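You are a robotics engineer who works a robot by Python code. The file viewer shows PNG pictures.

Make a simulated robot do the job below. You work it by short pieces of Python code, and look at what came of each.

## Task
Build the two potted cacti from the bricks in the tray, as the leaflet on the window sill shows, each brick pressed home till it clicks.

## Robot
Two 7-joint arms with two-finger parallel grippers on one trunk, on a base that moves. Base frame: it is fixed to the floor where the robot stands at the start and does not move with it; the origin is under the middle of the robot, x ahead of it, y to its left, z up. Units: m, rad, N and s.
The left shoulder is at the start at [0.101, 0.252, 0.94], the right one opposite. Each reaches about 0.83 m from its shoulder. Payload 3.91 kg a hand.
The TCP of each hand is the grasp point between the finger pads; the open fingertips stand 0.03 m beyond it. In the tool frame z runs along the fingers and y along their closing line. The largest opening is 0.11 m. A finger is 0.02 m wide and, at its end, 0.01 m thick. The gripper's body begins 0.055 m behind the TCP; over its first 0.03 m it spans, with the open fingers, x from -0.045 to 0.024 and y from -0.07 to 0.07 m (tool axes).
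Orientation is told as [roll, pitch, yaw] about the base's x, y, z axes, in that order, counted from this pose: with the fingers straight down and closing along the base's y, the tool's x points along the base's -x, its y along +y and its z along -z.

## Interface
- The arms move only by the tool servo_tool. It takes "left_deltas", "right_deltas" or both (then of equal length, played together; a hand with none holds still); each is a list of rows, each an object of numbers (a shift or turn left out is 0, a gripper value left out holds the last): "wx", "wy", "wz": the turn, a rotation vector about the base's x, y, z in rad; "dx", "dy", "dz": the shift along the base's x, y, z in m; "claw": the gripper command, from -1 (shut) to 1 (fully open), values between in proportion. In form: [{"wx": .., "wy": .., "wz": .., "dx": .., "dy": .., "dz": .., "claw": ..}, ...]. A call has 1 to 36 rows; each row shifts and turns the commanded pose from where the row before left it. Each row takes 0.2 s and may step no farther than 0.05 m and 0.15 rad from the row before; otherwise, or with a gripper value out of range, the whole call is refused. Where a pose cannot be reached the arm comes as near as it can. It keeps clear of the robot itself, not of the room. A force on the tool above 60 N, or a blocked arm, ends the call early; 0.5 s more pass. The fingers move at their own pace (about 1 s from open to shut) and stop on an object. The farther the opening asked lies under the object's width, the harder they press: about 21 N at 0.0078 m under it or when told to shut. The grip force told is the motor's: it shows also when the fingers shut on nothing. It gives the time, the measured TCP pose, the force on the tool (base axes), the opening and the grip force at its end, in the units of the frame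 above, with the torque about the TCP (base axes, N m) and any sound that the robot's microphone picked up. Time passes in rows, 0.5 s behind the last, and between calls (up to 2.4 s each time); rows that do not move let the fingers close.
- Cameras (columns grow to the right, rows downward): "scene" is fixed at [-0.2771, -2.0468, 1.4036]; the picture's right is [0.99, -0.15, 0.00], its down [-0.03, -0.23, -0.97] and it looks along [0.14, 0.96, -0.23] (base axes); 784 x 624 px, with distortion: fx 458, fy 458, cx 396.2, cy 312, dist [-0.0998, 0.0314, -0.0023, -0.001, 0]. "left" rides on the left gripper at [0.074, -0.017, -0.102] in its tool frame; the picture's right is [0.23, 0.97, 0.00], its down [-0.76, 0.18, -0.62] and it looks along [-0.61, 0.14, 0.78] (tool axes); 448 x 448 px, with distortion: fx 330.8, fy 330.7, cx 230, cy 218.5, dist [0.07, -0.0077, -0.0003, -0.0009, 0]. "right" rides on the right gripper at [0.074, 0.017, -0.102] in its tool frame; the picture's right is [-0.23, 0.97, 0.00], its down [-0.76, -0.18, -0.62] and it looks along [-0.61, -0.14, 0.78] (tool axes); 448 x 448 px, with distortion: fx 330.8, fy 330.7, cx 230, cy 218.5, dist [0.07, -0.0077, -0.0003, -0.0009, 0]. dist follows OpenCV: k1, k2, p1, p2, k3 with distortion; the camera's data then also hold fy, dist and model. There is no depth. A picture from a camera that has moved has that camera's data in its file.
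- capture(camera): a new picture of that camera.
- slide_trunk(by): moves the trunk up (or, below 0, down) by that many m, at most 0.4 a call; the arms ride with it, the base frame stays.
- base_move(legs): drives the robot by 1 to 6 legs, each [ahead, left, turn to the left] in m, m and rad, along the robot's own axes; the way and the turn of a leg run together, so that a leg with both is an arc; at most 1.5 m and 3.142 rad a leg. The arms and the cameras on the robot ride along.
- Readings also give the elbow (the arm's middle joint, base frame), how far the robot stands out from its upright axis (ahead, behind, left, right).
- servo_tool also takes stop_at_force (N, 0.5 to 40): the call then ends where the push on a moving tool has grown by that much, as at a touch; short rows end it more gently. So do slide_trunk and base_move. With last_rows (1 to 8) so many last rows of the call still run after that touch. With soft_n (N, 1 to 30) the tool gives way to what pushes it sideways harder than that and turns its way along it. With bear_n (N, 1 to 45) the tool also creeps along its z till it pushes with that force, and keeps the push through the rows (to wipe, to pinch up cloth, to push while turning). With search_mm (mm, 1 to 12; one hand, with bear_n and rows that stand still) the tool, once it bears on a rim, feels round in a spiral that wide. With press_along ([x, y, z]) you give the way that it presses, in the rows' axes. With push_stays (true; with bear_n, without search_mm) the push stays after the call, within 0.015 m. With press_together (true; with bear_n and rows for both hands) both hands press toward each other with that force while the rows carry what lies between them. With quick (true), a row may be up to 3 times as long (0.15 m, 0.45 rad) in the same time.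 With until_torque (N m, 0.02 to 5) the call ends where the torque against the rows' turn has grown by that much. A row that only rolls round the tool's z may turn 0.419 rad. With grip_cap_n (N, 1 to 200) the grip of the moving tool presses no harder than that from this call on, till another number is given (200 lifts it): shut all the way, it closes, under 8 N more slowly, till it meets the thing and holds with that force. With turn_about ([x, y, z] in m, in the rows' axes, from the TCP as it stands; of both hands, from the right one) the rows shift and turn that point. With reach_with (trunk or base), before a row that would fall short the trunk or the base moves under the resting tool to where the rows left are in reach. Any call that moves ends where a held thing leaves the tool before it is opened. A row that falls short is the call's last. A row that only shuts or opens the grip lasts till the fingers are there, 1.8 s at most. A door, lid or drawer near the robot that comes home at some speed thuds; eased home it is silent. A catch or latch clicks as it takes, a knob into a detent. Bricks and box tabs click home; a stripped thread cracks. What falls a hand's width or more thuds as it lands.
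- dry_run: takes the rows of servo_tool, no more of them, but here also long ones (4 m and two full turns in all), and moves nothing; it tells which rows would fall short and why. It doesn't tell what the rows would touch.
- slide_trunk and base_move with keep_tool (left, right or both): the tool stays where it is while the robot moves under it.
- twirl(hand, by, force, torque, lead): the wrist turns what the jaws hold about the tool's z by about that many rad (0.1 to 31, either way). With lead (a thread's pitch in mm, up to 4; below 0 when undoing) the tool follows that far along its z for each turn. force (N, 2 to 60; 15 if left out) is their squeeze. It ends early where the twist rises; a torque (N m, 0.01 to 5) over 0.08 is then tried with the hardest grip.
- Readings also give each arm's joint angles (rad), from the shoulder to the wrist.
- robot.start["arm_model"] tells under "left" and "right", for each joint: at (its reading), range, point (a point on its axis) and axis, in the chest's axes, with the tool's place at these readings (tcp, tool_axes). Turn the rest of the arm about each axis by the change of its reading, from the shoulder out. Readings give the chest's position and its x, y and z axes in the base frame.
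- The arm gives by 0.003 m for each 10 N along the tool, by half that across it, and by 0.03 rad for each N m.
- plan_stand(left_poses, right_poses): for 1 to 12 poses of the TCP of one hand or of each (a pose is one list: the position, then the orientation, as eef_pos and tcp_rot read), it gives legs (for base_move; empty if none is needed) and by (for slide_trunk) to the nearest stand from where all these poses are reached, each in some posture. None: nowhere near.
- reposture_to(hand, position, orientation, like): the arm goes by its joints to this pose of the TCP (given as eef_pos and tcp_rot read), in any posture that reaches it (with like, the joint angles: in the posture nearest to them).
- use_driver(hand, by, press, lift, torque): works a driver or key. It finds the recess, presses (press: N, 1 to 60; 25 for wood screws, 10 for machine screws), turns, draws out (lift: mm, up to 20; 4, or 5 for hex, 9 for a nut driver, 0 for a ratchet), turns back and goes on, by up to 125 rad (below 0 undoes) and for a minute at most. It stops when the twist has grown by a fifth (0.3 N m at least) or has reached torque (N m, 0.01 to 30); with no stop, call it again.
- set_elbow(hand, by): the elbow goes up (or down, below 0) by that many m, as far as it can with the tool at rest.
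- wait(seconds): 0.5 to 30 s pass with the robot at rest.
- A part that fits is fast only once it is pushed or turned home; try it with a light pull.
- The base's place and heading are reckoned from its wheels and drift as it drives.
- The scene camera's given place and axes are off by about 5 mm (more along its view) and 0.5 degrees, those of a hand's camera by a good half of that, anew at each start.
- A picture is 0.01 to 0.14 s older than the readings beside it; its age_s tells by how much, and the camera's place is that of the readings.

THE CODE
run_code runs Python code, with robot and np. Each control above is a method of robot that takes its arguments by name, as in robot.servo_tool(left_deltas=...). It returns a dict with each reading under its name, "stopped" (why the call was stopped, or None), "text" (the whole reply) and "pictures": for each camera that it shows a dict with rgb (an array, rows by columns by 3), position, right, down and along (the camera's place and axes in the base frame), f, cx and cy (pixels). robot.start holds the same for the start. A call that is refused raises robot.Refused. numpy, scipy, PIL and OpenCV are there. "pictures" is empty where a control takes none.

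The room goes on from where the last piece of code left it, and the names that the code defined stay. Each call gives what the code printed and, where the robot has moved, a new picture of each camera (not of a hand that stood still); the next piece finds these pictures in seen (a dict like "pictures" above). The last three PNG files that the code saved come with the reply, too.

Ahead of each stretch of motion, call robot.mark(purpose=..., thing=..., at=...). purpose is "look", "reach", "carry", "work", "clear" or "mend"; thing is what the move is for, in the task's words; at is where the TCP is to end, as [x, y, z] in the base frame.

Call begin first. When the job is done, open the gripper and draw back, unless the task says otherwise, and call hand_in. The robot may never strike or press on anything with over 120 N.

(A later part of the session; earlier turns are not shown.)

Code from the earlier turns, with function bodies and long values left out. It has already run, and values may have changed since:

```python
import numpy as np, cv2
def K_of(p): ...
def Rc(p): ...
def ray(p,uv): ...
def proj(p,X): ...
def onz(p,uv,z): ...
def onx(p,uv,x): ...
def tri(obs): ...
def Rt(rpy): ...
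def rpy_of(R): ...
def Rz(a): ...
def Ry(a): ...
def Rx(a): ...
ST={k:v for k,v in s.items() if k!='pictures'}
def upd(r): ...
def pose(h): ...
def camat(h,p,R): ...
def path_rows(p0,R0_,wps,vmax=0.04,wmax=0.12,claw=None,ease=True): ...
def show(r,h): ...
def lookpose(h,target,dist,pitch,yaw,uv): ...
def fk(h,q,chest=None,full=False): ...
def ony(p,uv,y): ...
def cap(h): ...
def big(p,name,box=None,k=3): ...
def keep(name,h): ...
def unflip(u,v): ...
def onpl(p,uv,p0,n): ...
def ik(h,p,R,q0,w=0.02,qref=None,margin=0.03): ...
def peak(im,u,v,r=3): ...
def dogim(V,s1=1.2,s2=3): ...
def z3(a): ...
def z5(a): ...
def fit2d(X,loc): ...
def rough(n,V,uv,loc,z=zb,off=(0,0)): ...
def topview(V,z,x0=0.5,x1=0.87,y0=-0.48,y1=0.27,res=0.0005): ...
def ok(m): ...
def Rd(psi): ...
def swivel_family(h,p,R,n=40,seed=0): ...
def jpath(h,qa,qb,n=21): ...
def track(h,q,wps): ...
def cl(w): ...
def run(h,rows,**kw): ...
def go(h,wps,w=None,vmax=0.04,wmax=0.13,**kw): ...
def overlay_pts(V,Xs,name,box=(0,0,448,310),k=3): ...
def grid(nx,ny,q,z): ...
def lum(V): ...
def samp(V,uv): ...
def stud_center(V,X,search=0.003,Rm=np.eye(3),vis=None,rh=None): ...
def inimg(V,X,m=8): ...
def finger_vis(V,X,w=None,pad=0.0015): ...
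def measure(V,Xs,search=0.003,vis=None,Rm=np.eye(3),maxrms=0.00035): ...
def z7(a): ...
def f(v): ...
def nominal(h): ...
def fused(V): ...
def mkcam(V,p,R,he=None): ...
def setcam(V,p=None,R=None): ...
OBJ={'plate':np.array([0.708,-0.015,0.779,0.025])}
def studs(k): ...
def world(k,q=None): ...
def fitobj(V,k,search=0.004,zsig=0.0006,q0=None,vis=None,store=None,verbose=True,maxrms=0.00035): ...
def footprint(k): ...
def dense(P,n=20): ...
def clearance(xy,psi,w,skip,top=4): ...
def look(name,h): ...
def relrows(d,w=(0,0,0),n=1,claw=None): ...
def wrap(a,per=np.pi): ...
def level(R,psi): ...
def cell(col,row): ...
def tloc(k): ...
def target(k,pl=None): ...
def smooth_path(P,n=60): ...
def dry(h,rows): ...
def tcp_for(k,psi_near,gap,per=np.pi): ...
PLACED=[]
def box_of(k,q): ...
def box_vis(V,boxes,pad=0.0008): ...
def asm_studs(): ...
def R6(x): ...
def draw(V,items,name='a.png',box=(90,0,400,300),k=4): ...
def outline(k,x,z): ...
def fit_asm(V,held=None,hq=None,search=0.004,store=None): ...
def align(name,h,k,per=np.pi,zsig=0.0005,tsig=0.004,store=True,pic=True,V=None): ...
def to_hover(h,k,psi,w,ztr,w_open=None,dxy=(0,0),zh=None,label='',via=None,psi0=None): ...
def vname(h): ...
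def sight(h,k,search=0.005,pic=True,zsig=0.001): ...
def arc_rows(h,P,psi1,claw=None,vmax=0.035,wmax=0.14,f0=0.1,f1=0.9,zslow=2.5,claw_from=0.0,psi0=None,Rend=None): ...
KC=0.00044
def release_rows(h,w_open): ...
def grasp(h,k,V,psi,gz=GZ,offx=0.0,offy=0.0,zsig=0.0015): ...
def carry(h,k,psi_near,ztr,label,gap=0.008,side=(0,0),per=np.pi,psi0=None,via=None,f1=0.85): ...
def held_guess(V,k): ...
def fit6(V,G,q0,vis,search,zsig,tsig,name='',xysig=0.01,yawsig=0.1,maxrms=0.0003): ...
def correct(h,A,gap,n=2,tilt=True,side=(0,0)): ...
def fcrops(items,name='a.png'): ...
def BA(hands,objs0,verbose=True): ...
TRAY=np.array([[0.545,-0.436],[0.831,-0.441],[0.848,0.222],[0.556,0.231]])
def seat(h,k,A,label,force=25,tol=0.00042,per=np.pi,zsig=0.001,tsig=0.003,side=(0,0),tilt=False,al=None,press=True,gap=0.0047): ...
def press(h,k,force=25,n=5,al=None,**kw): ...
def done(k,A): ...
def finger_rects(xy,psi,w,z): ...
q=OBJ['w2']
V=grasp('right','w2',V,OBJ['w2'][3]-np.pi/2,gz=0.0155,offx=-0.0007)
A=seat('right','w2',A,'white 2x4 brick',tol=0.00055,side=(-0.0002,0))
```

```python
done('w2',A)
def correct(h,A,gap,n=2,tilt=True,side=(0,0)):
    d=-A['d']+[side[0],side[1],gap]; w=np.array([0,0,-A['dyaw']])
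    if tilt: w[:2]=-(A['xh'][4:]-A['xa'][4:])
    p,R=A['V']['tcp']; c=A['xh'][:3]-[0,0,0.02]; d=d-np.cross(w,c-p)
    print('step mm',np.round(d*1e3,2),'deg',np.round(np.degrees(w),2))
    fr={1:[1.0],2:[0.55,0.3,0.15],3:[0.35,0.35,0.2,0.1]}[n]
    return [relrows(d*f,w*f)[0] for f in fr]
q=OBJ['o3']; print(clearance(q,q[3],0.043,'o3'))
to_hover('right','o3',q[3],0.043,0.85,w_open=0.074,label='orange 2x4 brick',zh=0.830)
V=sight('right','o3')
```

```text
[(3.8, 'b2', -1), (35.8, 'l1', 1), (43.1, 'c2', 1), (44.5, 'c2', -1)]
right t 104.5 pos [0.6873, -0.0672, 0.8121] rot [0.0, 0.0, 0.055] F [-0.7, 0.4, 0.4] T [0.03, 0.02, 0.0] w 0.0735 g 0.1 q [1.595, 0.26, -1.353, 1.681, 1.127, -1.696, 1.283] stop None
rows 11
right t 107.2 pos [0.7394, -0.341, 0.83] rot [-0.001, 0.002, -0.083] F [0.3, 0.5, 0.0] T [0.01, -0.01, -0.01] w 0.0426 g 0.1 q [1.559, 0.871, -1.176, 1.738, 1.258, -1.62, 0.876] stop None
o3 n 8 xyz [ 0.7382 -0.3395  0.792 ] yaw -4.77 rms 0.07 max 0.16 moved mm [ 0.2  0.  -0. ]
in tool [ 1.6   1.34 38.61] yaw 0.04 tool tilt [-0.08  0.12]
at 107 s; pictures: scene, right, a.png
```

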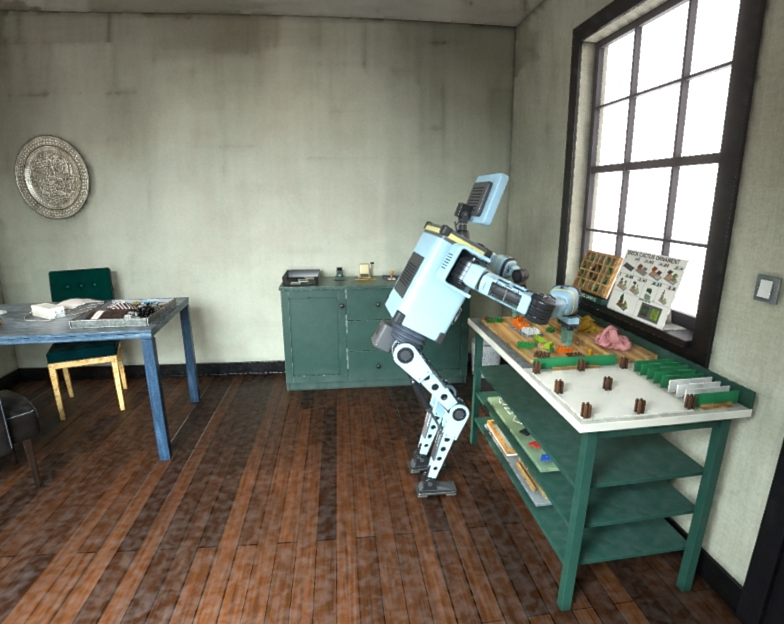

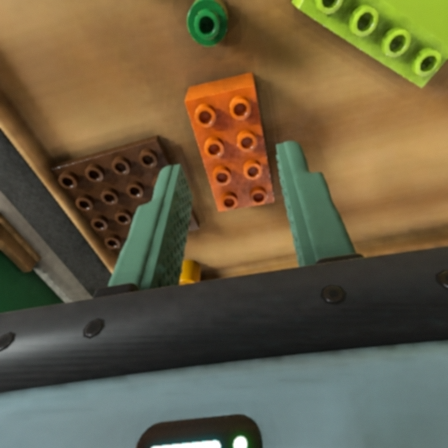

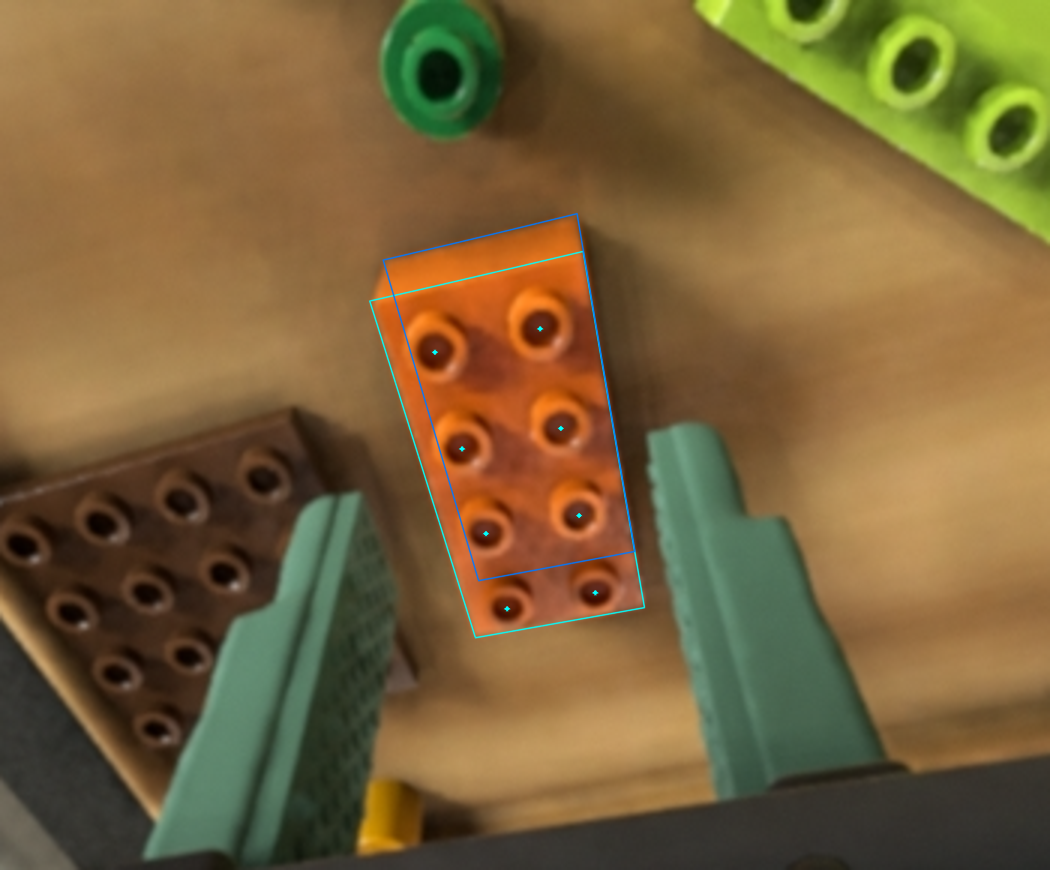

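```python
VR=V
VL=sight('left','o2',pic=False)
robot.mark(purpose='reach',thing='orange 2x4 brick',at=[float(OBJ['o2'][0]),float(OBJ['o2'][1]),0.807])
VL=grasp('left','o2',VL,OBJ['o2'][3]-np.pi/2)
p0=pose('left')[0]; wait_p=[0.715,0.235,0.868]
rows=arc_rows('left',[[p0[0],p0[1],0.85],wait_p],np.radians(-86.8),f0=0.3,f1=1.0)
assert dry('left',rows)
robot.mark(purpose='carry',thing='orange 2x4 brick',at=wait_p)
run('left',rows)
VR=sight('right','o3',pic=False)
robot.mark(purpose='reach',thing='orange 2x4 brick',at=[float(OBJ['o3'][0]),float(OBJ['o3'][1]),0.807])
VR=grasp('right','o3',VR,OBJ['o3'][3])
if VR is not None:
    carry('right','o3',0,0.858,'orange 2x4 brick',gap=0.0085)
    A=align(vname('right'),'right','o3',zsig=0.001,tsig=0.003,store=False)
```

```text
o2 n 8 xyz [0.7411 0.1692 0.7917] yaw 40.33 rms 0.1 max 0.2 moved mm [ 0.3 -0.1 -0.1]
in tool [-0.63 -0.71 36.9 ] yaw 0.04 tool tilt [0.06 0.03]
step [ -0.1  -0.9 -21.9] [-0.06  0.02  0.04]
left t 108.5 pos [0.7409, 0.1704, 0.8083] rot [0.0, 0.002, -0.867] F [0.6, 0.2, 0.2] T [0.03, -0.02, 0.0] w 0.0768 g 0.0 q [2.033, 0.724, -1.897, 1.721, 1.494, -1.232, 0.152] stop None
left t 109.5 pos [0.7404, 0.1705, 0.8082] rot [0.0, 0.001, -0.867] F [0.3, -0.6, 0.7] T [0.01, -0.02, 0.0] w 0.0623 g 20.7 q [2.033, 0.726, -1.895, 1.724, 1.492, -1.232, 0.152] stop None
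o2 n 8 xyz [0.741  0.1693 0.7915] yaw 40.24 rms 0.09 max 0.21 moved mm [ 0.9 -1.2 -1.2]
in hand [-1.5  -0.03 16.16] -0.12
left t 111.6 pos [0.7146, 0.233, 0.8685] rot [0.0, -0.005, -1.512] F [-0.5, -0.7, 0.5] T [-0.02, 0.04, -0.03] w 0.0623 g 21.0 q [2.154, 0.953, -1.868, 1.887, 1.553, -1.337, -0.579] stop None
o3 n 8 xyz [ 0.7382 -0.3395  0.7919] yaw -4.73 rms 0.1 max 0.19 moved mm [ 0.  -0.1 -0. ]
in tool [ 1.51  1.04 38.55] yaw 0.09 tool tilt [-0.14  0.12]
step [ -1.5   1.1 -23.5] [ 0.13 -0.13  0.09]
right t 112.9 pos [0.7358, -0.3404, 0.8077] rot [0.01, 0.001, -0.083] F [-0.2, 0.1, 0.4] T [0.0, -0.01, -0.01] w 0.0426 g 0.0 q [1.532, 0.874, -1.21, 1.73, 1.241, -1.56, 0.874] stop None
right t 113.7 pos [0.7358, -0.3405, 0.8078] rot [0.01, 0.001, -0.083] F [0.9, 0.2, 0.0] T [0.0, 0.0, -0.02] w 0.0304 g 21.4 q [1.532, 0.874, -1.208, 1.73, 1.241, -1.56, 0.874] stop None
o3 n 8 xyz [ 0.7379 -0.3402  0.7923] yaw -4.25 rms 0.13 max 0.27 moved mm [ 1.9  0.1 -0.8]
in hand [-1.89  0.21 15.82] 0.53
rows 16 to [0.7    0.012  0.8419] 2.7
right t 117.4 pos [0.6987, 0.0132, 0.8435] rot [0.0, 0.0, 0.046] F [-1.2, -0.3, 0.4] T [-0.02, -0.01, 0.0] w 0.0304 g 20.9 q [1.669, 0.014, -1.34, 1.438, 1.145, -1.723, 1.295] stop None
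o3 n 8 xyz [0.7013 0.0127 0.8276] yaw 3.09 tilt [-0.01 -0.16] rms 0.11 max 0.18 d mm [ 0.1  0.  -0.1]
asm n 35 xyz [ 0.7021 -0.0193  0.78  ] yaw 3.21 tilt [0.05 0.15] rms 0.27 max 0.66 d mm [-1.6  0.3  0.8]
OFFSET mm [1.01 0.04 9.16] yaw deg -0.11 tilt deg [-0.06 -0.31]
in tool [-2.    0.22 15.95] tool tilt [-0.  0.]
at 117 s; pictures: scene, right, left, a.png
```

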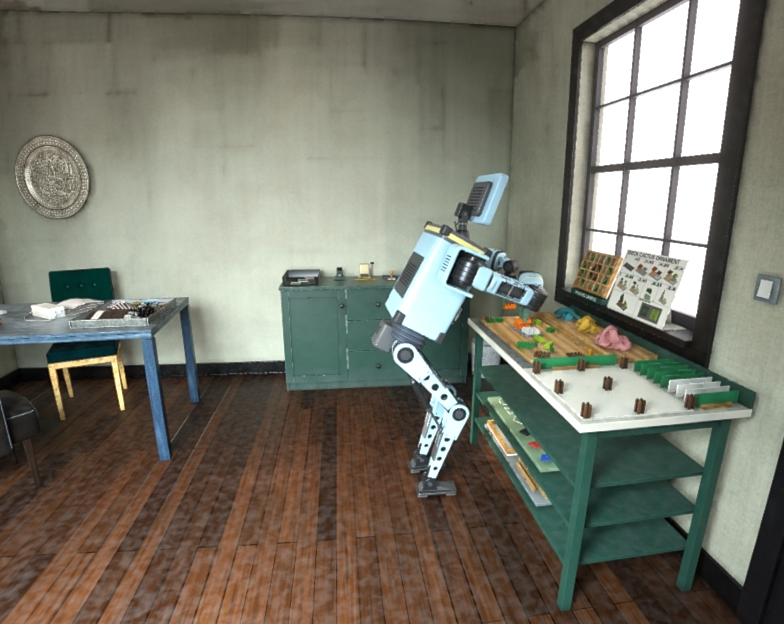

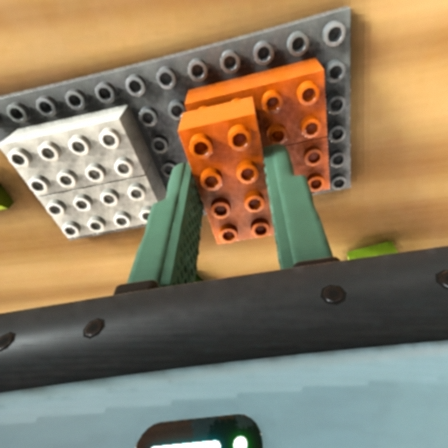

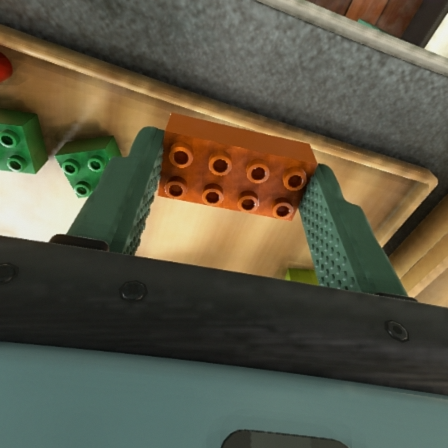

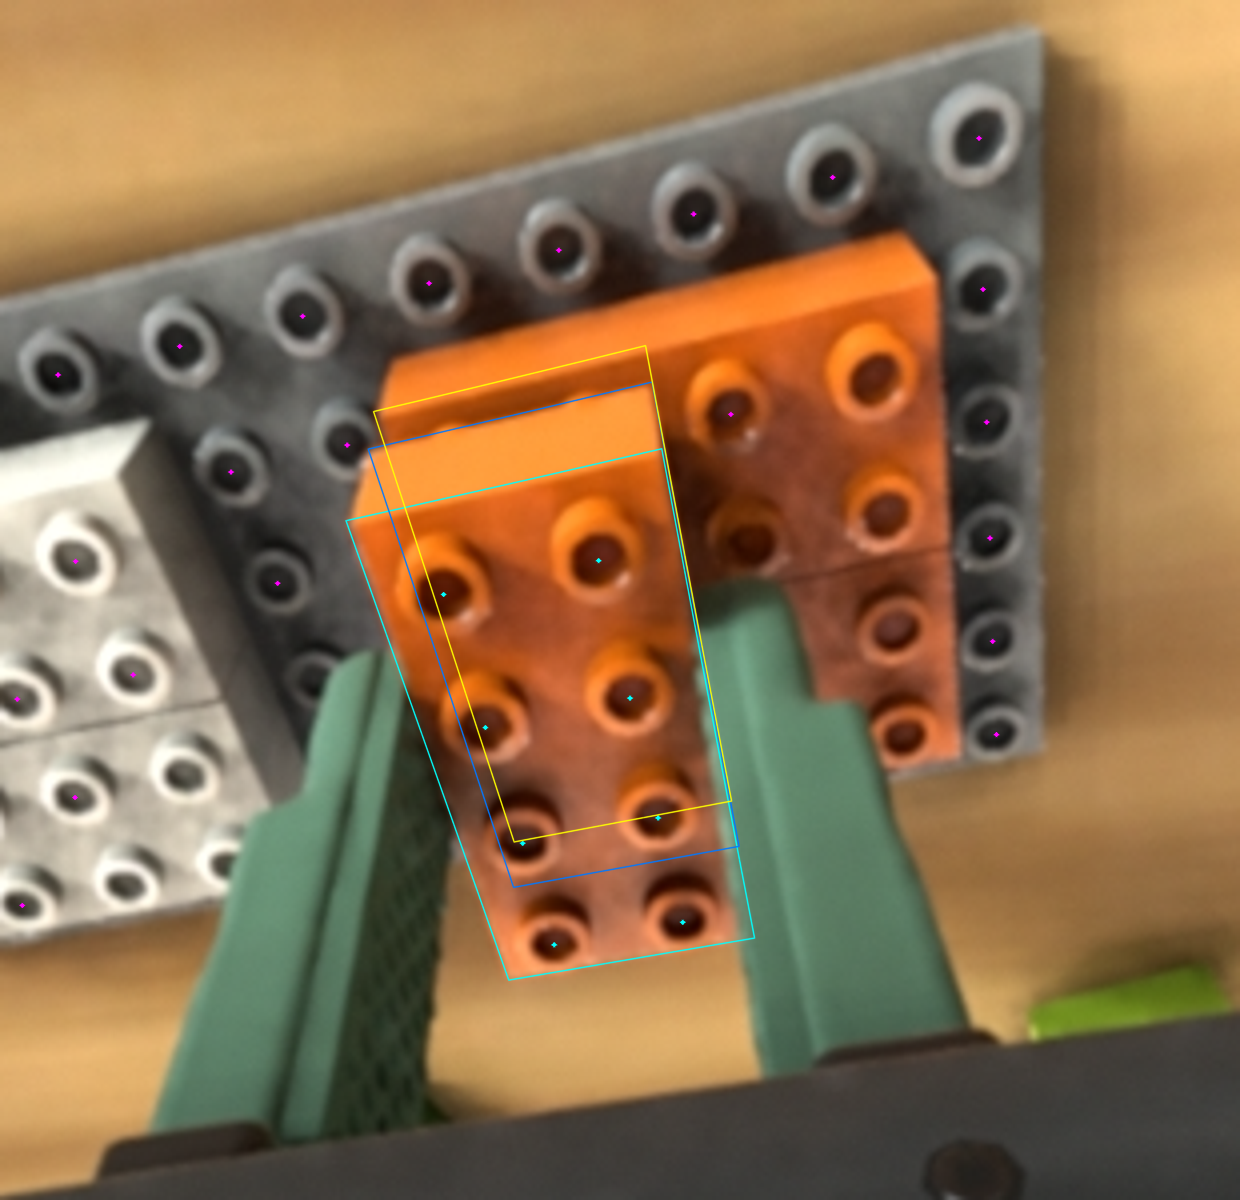

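```python
def finger_vis(V,X,w=None,pad=0.001):
    p,R=V['tcp']; w=V.get('w',0.11) if w is None else w
    o=R.T@(V['position']-p); T=(np.atleast_2d(X)-p)@R; d=T-o; vis=np.ones(len(T),bool)
    for sg in(-1,1):
        for (hx,th,z0,z1) in((0.0098,0.0105,0.0,0.0303),(0.0098,0.0165,-0.02,0.004),(0.0098,0.021,-0.06,-0.015)):
            lo=np.array([-hx-pad,min(sg*(w/2),sg*(w/2+th+pad)),z0]); hi=np.array([hx+pad,max(sg*(w/2),sg*(w/2+th+pad)),z1+pad])
            with np.errstate(divide='ignore',invalid='ignore'):
                t0=(lo-o)/d; t1=(hi-o)/d
            tn=np.minimum(t0,t1).max(1); tf=np.maximum(t0,t1).min(1)
            vis&=~((tn<tf)&(tn<0.995)&(tf>0))
    return vis
A=seat('right','o3',A,'orange 2x4 brick',tol=0.00055)
```

```text
step mm [-1.   -0.1  -4.46] deg [0.   0.   0.11]
right t 118.3 pos [0.7014, 0.0131, 0.8391] rot [0.0, 0.002, 0.046] F [0.9, 0.2, 1.9] T [-0.02, 0.06, 0.02] w 0.0304 g 21.0 q [1.662, 0.012, -1.344, 1.428, 1.14, -1.716, 1.288] stop None
o3 n 8 xyz [0.7033 0.0129 0.8228] yaw 3.11 tilt [-0.01 -0.13] rms 0.11 max 0.19 d mm [ 0.1  0.  -0.2]
asm n 38 xyz [ 0.703  -0.019   0.7798] yaw 3.2 tilt [0.08 0.15] rms 0.23 max 0.63 d mm [-0.7  0.6  0.6]
OFFSET mm [ 2.1  -0.17  4.54] yaw deg -0.09 tilt deg [-0.1  -0.28]
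in tool [-2.01  0.2  15.97] tool tilt [0.04 0.06]
step mm [-2.11  0.05  0.16] deg [0.   0.   0.09]
right t 118.9 pos [0.697, 0.0134, 0.8385] rot [0.0, 0.0, 0.046] F [0.4, 0.4, -0.7] T [-0.01, -0.01, -0.02] w 0.0304 g 20.8 q [1.66, 0.014, -1.346, 1.438, 1.138, -1.717, 1.297] stop None
o3 n 8 xyz [0.7    0.0139 0.822 ] yaw 3.08 tilt [-0.01 -0.15] rms 0.1 max 0.16 d mm [ 0.1  0.  -0.1]
asm n 37 xyz [ 0.7025 -0.0186  0.7791] yaw 3.2 tilt [0.1  0.15] rms 0.26 max 0.81 d mm [-1.2  1.  -0.1]
OFFSET mm [-0.67  0.62  4.39] yaw deg -0.12 tilt deg [-0.11 -0.3 ]
in tool [-1.99  0.21 15.94] tool tilt [0.04 0.  ]
step mm [ 0.7  -0.59  0.31] deg [0.   0.   0.12]
right t 119.6 pos [0.6968, 0.0114, 0.8373] rot [-0.008, 0.002, 0.055] F [-1.0, 0.6, -0.1] T [-0.02, 0.0, 0.03] w 0.0304 g 21.2 q [1.662, 0.012, -1.349, 1.436, 1.14, -1.723, 1.29] stop None
o3 n 8 xyz [0.7001 0.0119 0.822 ] yaw 3.61 tilt [-0.1  -0.11] rms 0.12 max 0.18 d mm [ 0.2  0.  -0.2]
asm n 37 xyz [ 0.7027 -0.02    0.7792] yaw 3.29 tilt [0.01 0.17] rms 0.27 max 0.81 d mm [-1.  -0.4  0. ]
OFFSET mm [-0.83 -0.06  4.37] yaw deg 0.32 tilt deg [-0.12 -0.29]
in tool [-2.04  0.21 16.03] tool tilt [-0.42  0.13]
not pressed 0.0009259455394953431
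at 120 s; pictures: scene, right
```

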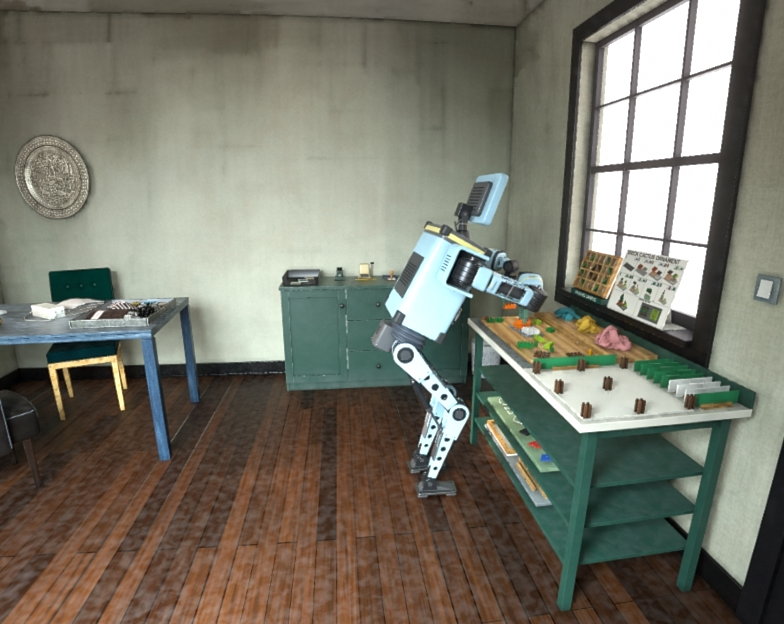

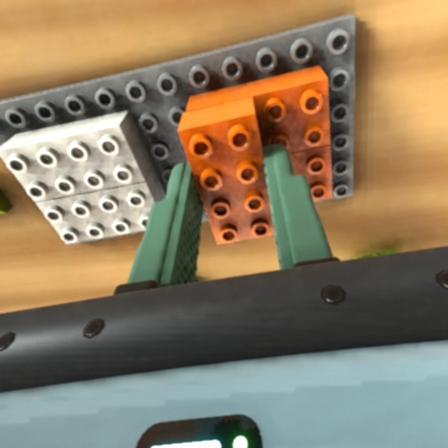

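```python
def seat(h,k,A,label,force=25,per=np.pi,zsig=0.001,tsig=0.003,side=(0,0),al=None,dopress=True,maxit=4):
    al=al or (lambda pic=False:align(vname(h),h,k,per=per,zsig=zsig,tsig=tsig,store=False,pic=pic))
    home=A['V']['tcp'][0]-A['d']
    robot.mark(purpose='work',thing=label+', pressed home',at=[float(v) for v in home])
    ok_=False
    for it in range(maxit):
        d=A['d']; e=np.linalg.norm(d[:2]); F=ST[h+'_contact_force'][2]
        if (d[2]<3.1e-3 and e<0.0008) or (e<0.0004 and d[2]<0.0052): ok_=True; break
        if d[2]>0.0055:      # from the hover: come into line first, then touch down
            lat=np.r_[-d[:2]+side,0]; w=np.array([0,0,-A['dyaw']]); dz=0.0026-d[2]; z1=0.0048-d[2]
            rows=relrows(lat*0.6+[0,0,z1*0.5],w*0.6)+relrows(lat*0.4+[0,0,z1*0.5],w*0.4)+relrows([0,0,(dz-z1)*0.5],n=1)+relrows([0,0,(dz-z1)*0.5],n=1)
        else:                # resting on the stud tops: slide in under a light push
            lat=np.r_[-d[:2],0]; w=np.array([0,0,-A['dyaw']*0.7]); dz=(0.0024-d[2]) if F<1.5 else -max(0,3.5-F)*KC
            rows=relrows(lat*0.3+[0,0,dz],w)+relrows(lat*0.7,n=2)
        print('step mm',np.round((lat+[0,0,dz])*1e3,2))
        r=run(h,rows); A=al()
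        if r[h+'_contact_force'][2]>10: print('HARD TOUCH'); return A
    d=A['d']; e=np.linalg.norm(d[:2])
    ok_=ok_ or (d[2]<3.1e-3 and e<0.0008) or (e<0.0005 and d[2]<0.0052)
    if not ok_ or not dopress: print('not pressed',e); return A
    r=run(h,[dict(dz=0.0)]*5,bear_n=force,press_along=[0,0,-1])
    A=al(True); A['click']='click' in r['text']
    return A
A=seat('right','o3',A,'orange 2x4 brick')
```

```text
step mm [ 0.83  0.11 -1.97]
right t 120.2 pos [0.6981, 0.0126, 0.8376] rot [-0.006, 0.002, 0.049] F [-0.8, 0.2, 3.1] T [0.0, 0.01, 0.07] w 0.0304 g 21.3 q [1.662, 0.01, -1.347, 1.429, 1.138, -1.721, 1.29] stop None
o3 n 8 xyz [0.7005 0.012  0.8215] yaw 3.33 tilt [-0.1  -0.08] rms 0.11 max 0.17 d mm [ 0.1  0.  -0.2]
asm n 38 xyz [ 0.7022 -0.0203  0.7793] yaw 3.33 tilt [0.11 0.2 ] rms 0.26 max 0.68 d mm [-1.5 -0.7  0.1]
OFFSET mm [0.19 0.33 3.68] yaw deg -0.0 tilt deg [-0.21 -0.28]
in tool [-2.02  0.2  15.98] tool tilt [-0.41  0.15]
right t 121.5 pos [0.6972, 0.0127, 0.8334] rot [-0.006, -0.003, 0.05] F [-1.6, -4.4, 23.0] T [-0.09, 0.12, 0.08] w 0.0305 g 20.6 q [1.653, 0.01, -1.351, 1.424, 1.127, -1.714, 1.283] stop None
  >> heard: click
o3 n 8 xyz [0.7006 0.0128 0.8176] yaw 3.26 tilt [ 0.05 -0.05] rms 0.14 max 0.29 d mm [ 0.2 -0.1  0.1]
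asm n 36 xyz [ 0.7023 -0.0192  0.7791] yaw 3.26 tilt [0.08 0.04] rms 0.21 max 0.43 d mm [-1.4  0.4 -0.1]
OFFSET mm [0.06 0.12 0.06] yaw deg -0.0 tilt deg [-0.03 -0.08]
in tool [-2.05  0.06 15.74] tool tilt [-0.37 -0.16]
at 122 s; pictures: scene, right, a.png
```

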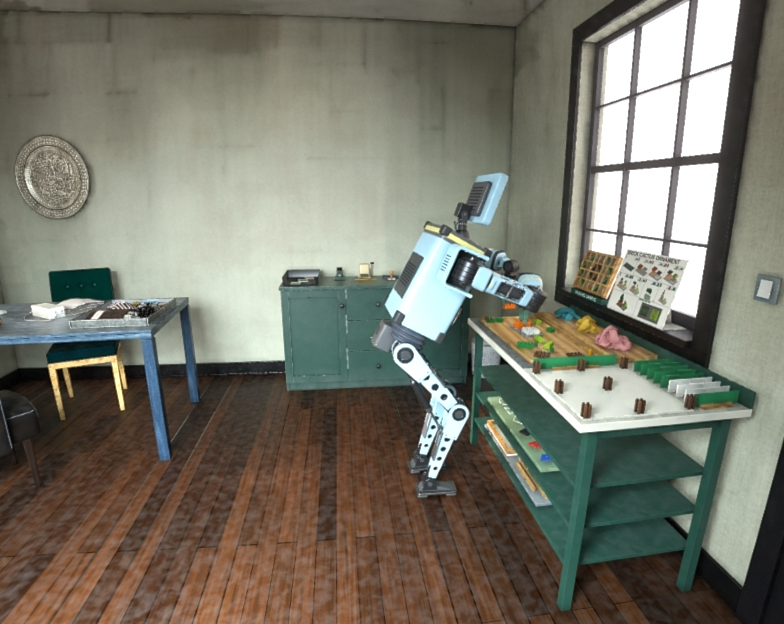

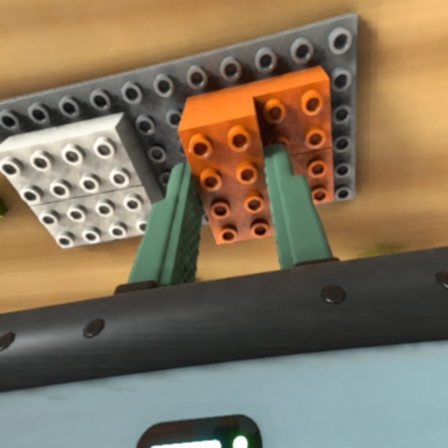

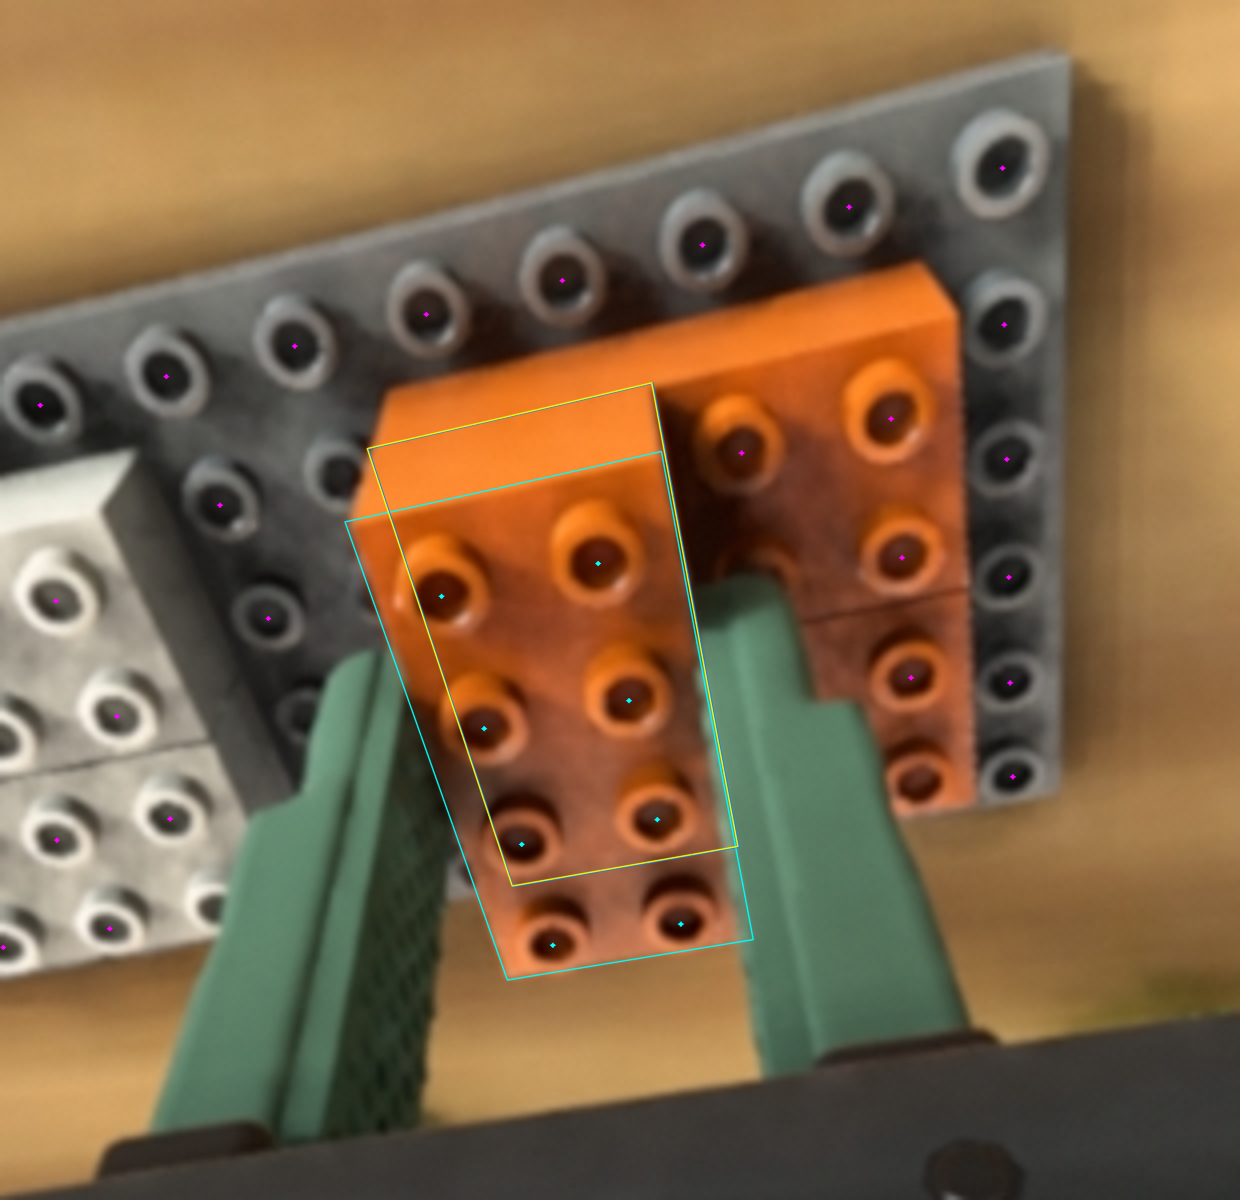

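```python
done('o3',A)
q=OBJ['b1']
for ps in(q[3],q[3]+np.pi/2): print(np.degrees(ps),clearance(q,ps,0.075,'b1'))
q=OBJ['b2']
for ps in(q[3]+np.pi/2,): print(np.degrees(ps),clearance(q,ps,0.075,'b2'))
```

```text
-32.24353329487884 [(20.0, 'c2', 1), (22.0, 'rim', -1), (47.4, 'l1', 1), (48.4, 'g4', 1)]
57.75646670512116 [(24.3, 'rim', 1), (34.9, 'rim', -1), (45.1, 'c2', -1), (57.8, 'b2', -1)]
89.44916048670397 [(11.5, 'yel', -1), (19.6, 'rim', 1), (20.3, 'rim', -1), (58.4, 'b1', 1)]
at 122 s; pictures: none, as the robot has not moved
```

```python
q=OBJ['b1']
to_hover('right','b1',q[3],0.075,0.866,w_open=0.043,label='brown 4x4 plate',zh=0.820)
VR=sight('right','b1',pic=False)
pt,psi=tcp_for('o2',-1.52,0.009); pt=pt+[0,0.006,0]
p0=pose('left')[0]
rows=arc_rows('left',[[pt[0],pt[1]+0.004,0.864],pt],psi,f0=0,f1=0.7)
assert dry('left',rows)
robot.mark(purpose='carry',thing='orange 2x4 brick',at=[float(v) for v in tcp_for('o2',-1.52,0)[0]])
run('left',rows)
A=align(vname('left'),'left','o2',zsig=0.001,tsig=0.003,store=False)
```

```text
right t 122.4 pos [0.6985, 0.0137, 0.8321] rot [-0.008, -0.003, 0.05] F [-0.2, 0.8, 0.3] T [-0.02, 0.02, 0.02] w 0.0427 g 0.0 q [1.651, 0.009, -1.351, 1.429, 1.124, -1.714, 1.29] stop None
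rows 14
right t 125.5 pos [0.6189, -0.3695, 0.8203] rot [0.001, -0.002, -0.568] F [-0.7, -0.6, 0.5] T [0.03, 0.01, 0.0] w 0.0746 g 0.1 q [1.442, 1.203, -1.222, 2.182, 1.257, -1.499, 1.515] stop None
b1 n 16 xyz [ 0.618  -0.3676  0.7786] yaw -32.19 rms 0.14 max 0.42 moved mm [ 0.3  0.4 -0.6]
in tool [ 2.64  2.21 42.11] yaw 0.32 tool tilt [ 0.07 -0.11]
left t 127.6 pos [0.6987, 0.0529, 0.8441] rot [-0.001, -0.001, -1.518] F [-0.3, 0.2, 0.2] T [0.0, -0.02, 0.04] w 0.0623 g 21.3 q [2.07, 0.497, -1.838, 1.826, 1.508, -1.314, -0.178] stop None
o2 n 8 xyz [0.6986 0.0508 0.8273] yaw 3.02 tilt [-0.05 -0.08] rms 0.09 max 0.11 d mm [ 0.  -0.1 -0.2]
asm n 17 xyz [ 0.7023 -0.0181  0.7792] yaw 3.02 tilt [0.03 0.16] rms 0.16 max 0.31 d mm [-0.   1.2 -0. ]
OFFSET mm [-0.13  4.92  9.67] yaw deg 0.0 tilt deg [-0.09 -0.24]
in tool [-1.64 -0.02 16.32] tool tilt [-0.04 -0.02]
at 128 s; pictures: scene, right, left, a.png
```

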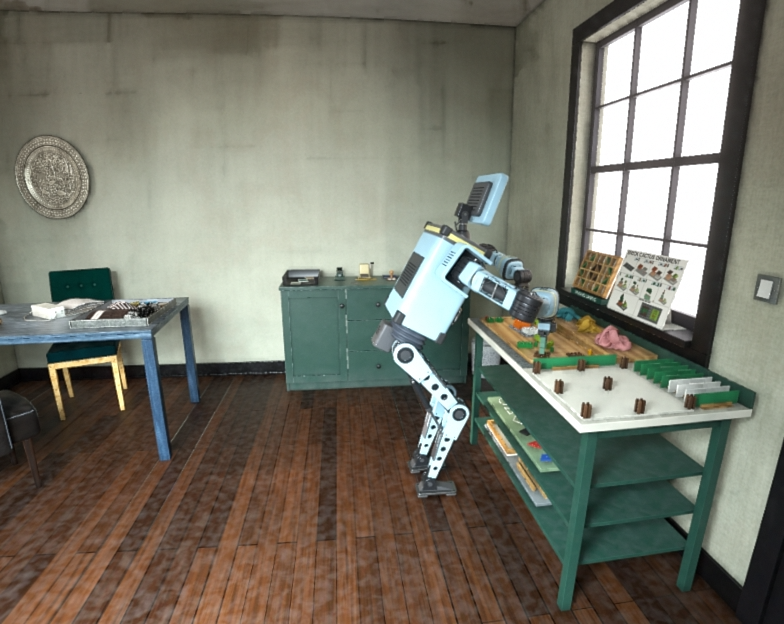

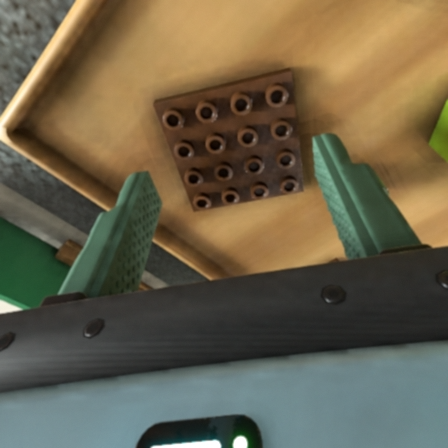

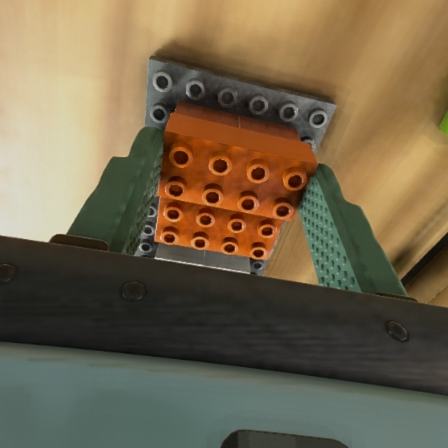

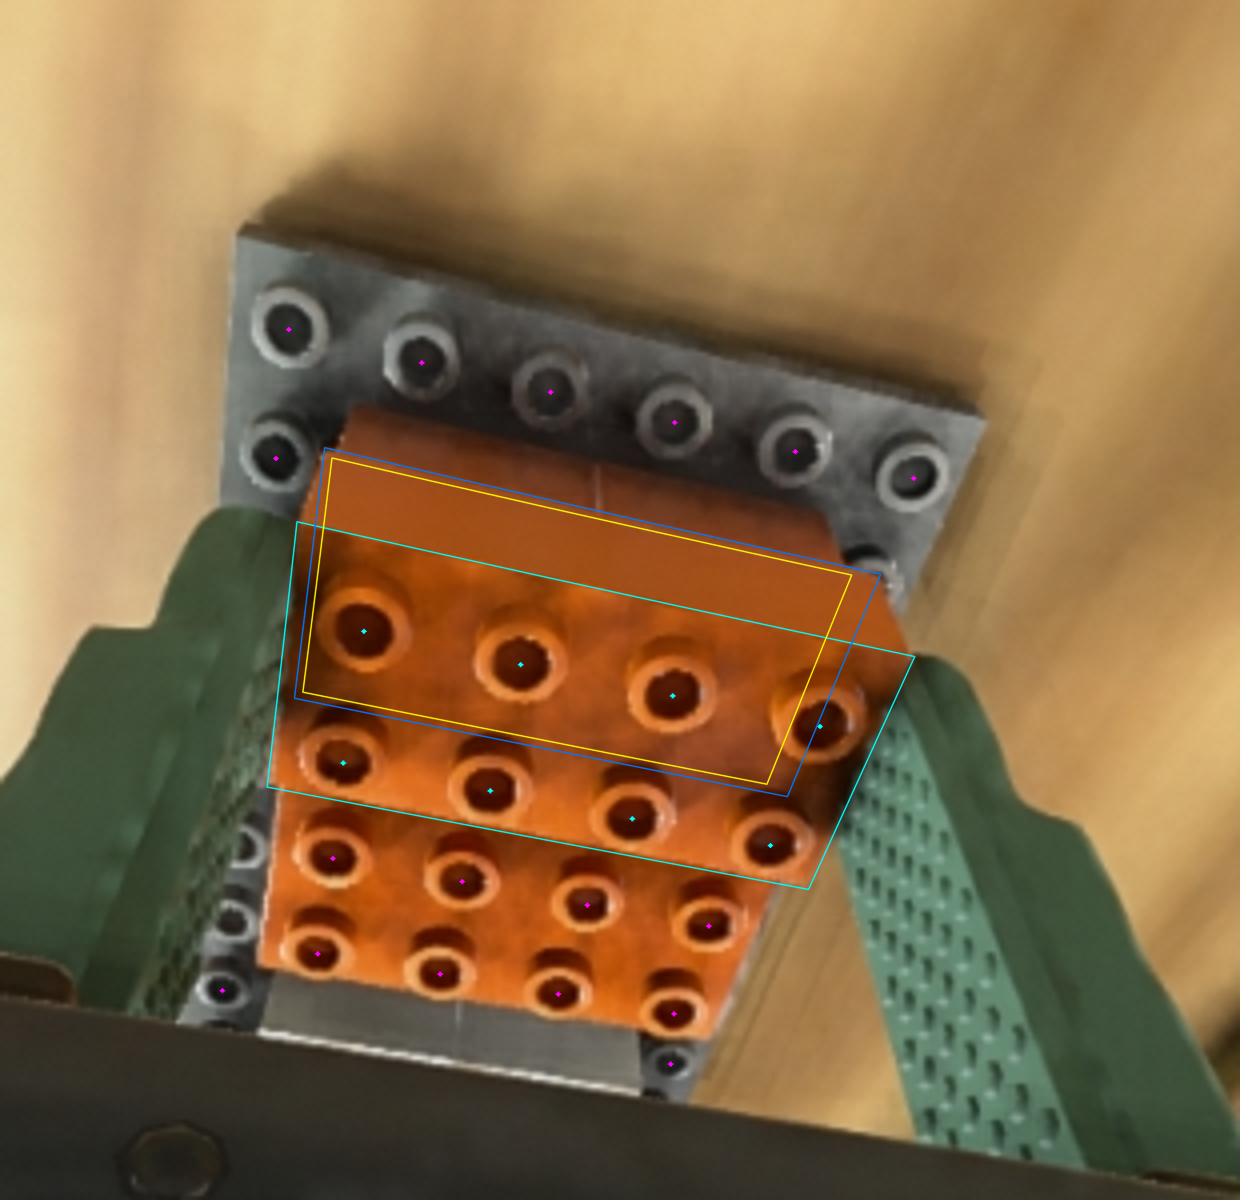

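```python
A=seat('left','o2',A,'orange 2x4 brick')
```

```text
step mm [ 0.39 -4.91 -7.07]
left t 128.6 pos [0.6985, 0.0474, 0.8382] rot [-0.001, -0.001, -1.518] F [0.1, -0.1, 2.9] T [-0.02, 0.06, 0.02] w 0.0623 g 21.3 q [2.056, 0.485, -1.84, 1.815, 1.497, -1.307, -0.175] stop None
o2 n 8 xyz [0.6984 0.0463 0.8222] yaw 2.97 tilt [-0.05 -0.08] rms 0.08 max 0.09 d mm [-0.  -0.1 -0.1]
asm n 17 xyz [ 0.7024 -0.0184  0.78  ] yaw 2.99 tilt [0.02 0.05] rms 0.17 max 0.33 d mm [0.  0.8 0.8]
OFFSET mm [-0.54  0.86  3.77] yaw deg -0.02 tilt deg [-0.07 -0.13]
in tool [-1.6  -0.03 16.26] tool tilt [-0.03 -0.08]
step mm [ 0.58 -0.83 -0.26]
left t 129.3 pos [0.7, 0.0478, 0.8386] rot [-0.003, -0.003, -1.518] F [-1.9, 0.4, 4.7] T [-0.03, 0.09, -0.03] w 0.0623 g 20.7 q [2.056, 0.483, -1.838, 1.808, 1.501, -1.307, -0.18] stop None
o2 n 8 xyz [0.6995 0.0466 0.8225] yaw 2.98 tilt [-0.08 -0.04] rms 0.08 max 0.14 d mm [-0.  -0.1 -0.1]
asm n 17 xyz [ 0.7028 -0.018   0.7803] yaw 3.05 tilt [-0.07  0.04] rms 0.16 max 0.24 d mm [0.4 1.2 1.1]
OFFSET mm [0.13 0.64 3.84] yaw deg -0.07 tilt deg [-0.01 -0.07]
in tool [-1.59 -0.05 16.24] tool tilt [-0.14 -0.17]
step mm [-0.09 -0.65  0.  ]
left t 130.1 pos [0.7001, 0.0476, 0.8375] rot [-0.001, -0.001, -1.517] F [-1.2, 1.5, 2.9] T [-0.01, 0.07, -0.03] w 0.0623 g 21.2 q [2.054, 0.482, -1.838, 1.81, 1.497, -1.307, -0.175] stop None
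o2 n 8 xyz [0.7001 0.0456 0.8208] yaw 3.01 tilt [-0.04 -0.07] rms 0.08 max 0.14 d mm [-0.  -0.1 -0.1]
asm n 17 xyz [ 0.7033 -0.018   0.7795] yaw 3.0 tilt [-0.01  0.04] rms 0.15 max 0.35 d mm [0.9 1.2 0.3]
OFFSET mm [ 0.11 -0.34  2.93] yaw deg 0.01 tilt deg [-0.04 -0.11]
in tool [-1.58 -0.04 16.23] tool tilt [ 0.   -0.02]
left t 131.2 pos [0.7003, 0.047, 0.8332] rot [0.001, -0.001, -1.517] F [-4.1, 4.7, 24.8] T [0.1, 0.13, -0.03] w 0.0629 g 20.9 q [2.044, 0.476, -1.838, 1.799, 1.489, -1.304, -0.178] stop None
  >> heard: click
o2 n 8 xyz [0.7001 0.0449 0.8166] yaw 3.05 tilt [-0.04 -0.09] rms 0.1 max 0.14 d mm [-0. -0.  0.]
asm n 15 xyz [ 0.7035 -0.0187  0.7783] yaw 3.1 tilt [ 0.07 -0.02] rms 0.16 max 0.34 d mm [ 1.2  0.5 -0.9]
OFFSET mm [ 0.1  -0.31 -0.23] yaw deg -0.05 tilt deg [-0.11 -0.08]
in tool [-1.54 -0.06 16.12] tool tilt [ 0.13 -0.01]
at 131 s; pictures: scene, left, a.png
```

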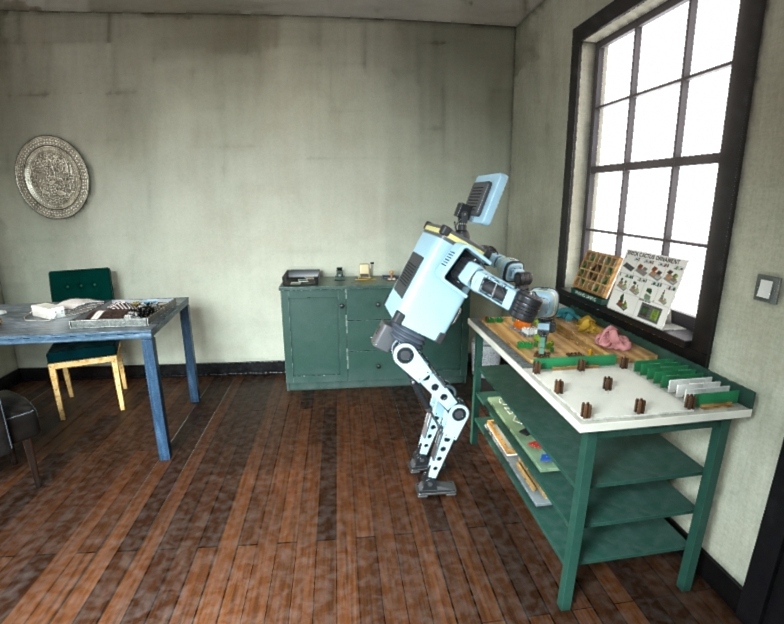

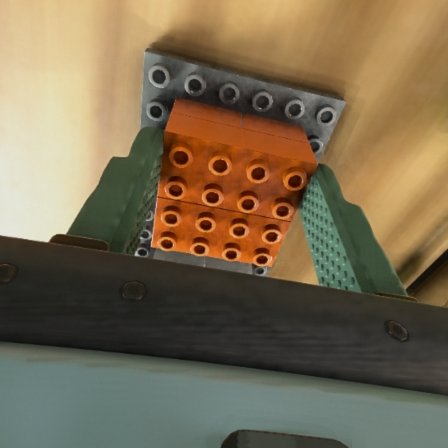

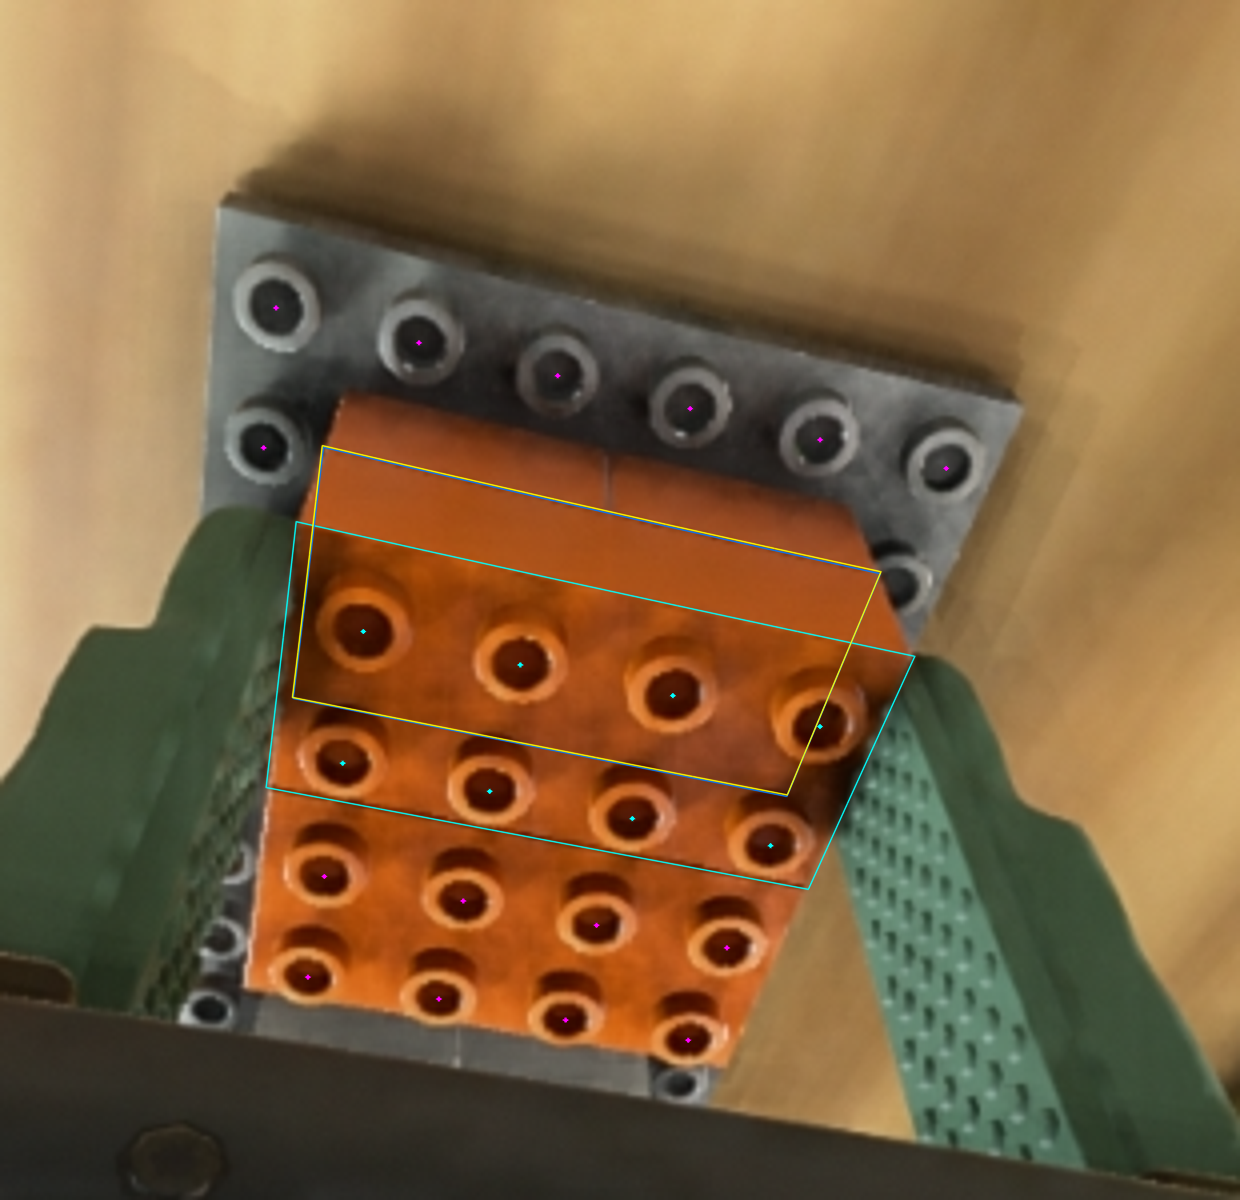

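```python
done('o2',A)
def withdraw(h,w_open,ztr,tgt,psi,w,label,via=None):
    p0=pose(h)[0]
    robot.mark(purpose='clear',thing=label,at=[float(v) for v in tgt])
    run(h,release_rows(h,w_open)); p0=pose(h)[0]; tgt=np.array(tgt,float)
    lift=max(ztr-p0[2],0)*2.5; tot=lift+np.linalg.norm(tgt[:2]-p0[:2])+abs(tgt[2]-ztr)*2.5; f0=min(0.5,lift/tot*0.9)
    rows=arc_rows(h,[[p0[0],p0[1],ztr]]+(via or [])+[tgt],psi,claw=cl(w),f0=f0,f1=1.0,claw_from=f0,vmax=0.042); print('rows',len(rows))
    assert dry(h,rows); return run(h,rows)
withdraw('left',0.074,0.868,[0.60,0.235,0.875],OBJ['g2'][3],0.044,'orange 2x4 brick')
VL=look(vname('left'),'left'); big(VL,'b.png',(0,0,448,310))
for k in('g1','g2','red'):
    q=fitobj(VL,k,0.004)
VR=sight('right','b1',pic=False)
robot.mark(purpose='reach',thing='brown 4x4 plate',at=[float(OBJ['b1'][0]),float(OBJ['b1'][1]),0.80])
VR=grasp('right','b1',VR,OBJ['b1'][3],gz=0.0207)
big(VR,'a.png',(100,40,380,300),4)
```

```text
left t 132.1 pos [0.7, 0.0462, 0.8336] rot [0.001, 0.0, -1.517] F [0.1, 0.4, -0.2] T [0.02, -0.01, -0.01] w 0.0738 g 0.0 q [2.044, 0.476, -1.836, 1.803, 1.487, -1.309, -0.171] stop None
rows 17
left t 135.9 pos [0.6008, 0.2366, 0.875] rot [0.001, 0.0, 0.457] F [0.7, 0.1, 0.1] T [-0.01, 0.0, -0.02] w 0.0437 g 0.2 q [2.108, 1.183, -1.82, 2.318, 1.442, -1.408, 1.604] stop None
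g1 n 3 xyz [0.5883 0.1767 0.7921] yaw 9.09 rms 0.03 max 0.07 moved mm [0.4 0.2 0.1]
g2 n 4 xyz [0.6384 0.1733 0.792 ] yaw 26.11 rms 0.02 max 0.02 moved mm [0.5 0.5 0. ]
red n 1 xyz [0.5831 0.2174 0.792 ] yaw -0.0 rms 0.0 max 0.0 moved mm [0.2 0.4 0. ]
b1 n 16 xyz [ 0.6178 -0.3675  0.7787] yaw -32.15 rms 0.11 max 0.22 moved mm [-0.2  0.1  0.1]
in tool [ 2.19  2.08 41.9 ] yaw 0.27 tool tilt [ 0.04 -0.11]
step [ -0.7   2.9 -21.2] [0.03 0.11 0.27]
right t 137.2 pos [0.617, -0.3661, 0.8006] rot [0.0, -0.002, -0.566] F [0.2, -0.1, 0.5] T [-0.02, 0.01, -0.02] w 0.0746 g 0.1 q [1.403, 1.18, -1.243, 2.161, 1.208, -1.464, 1.52] stop None
right t 138.2 pos [0.6191, -0.3672, 0.8015] rot [0.002, 0.0, -0.558] F [0.3, -0.7, -0.2] T [-0.01, -0.01, -0.01] w 0.0631 g 21.3 q [1.405, 1.18, -1.241, 2.159, 1.211, -1.466, 1.511] stop None
b1 n 16 xyz [ 0.6192 -0.3671  0.7802] yaw -31.84 rms 0.14 max 0.33 moved mm [-0.5  0.4 -0.8]
in hand [ 0.66  0.06 21.52] 0.15
at 138 s; pictures: scene, right, left, b.png, a.png
```

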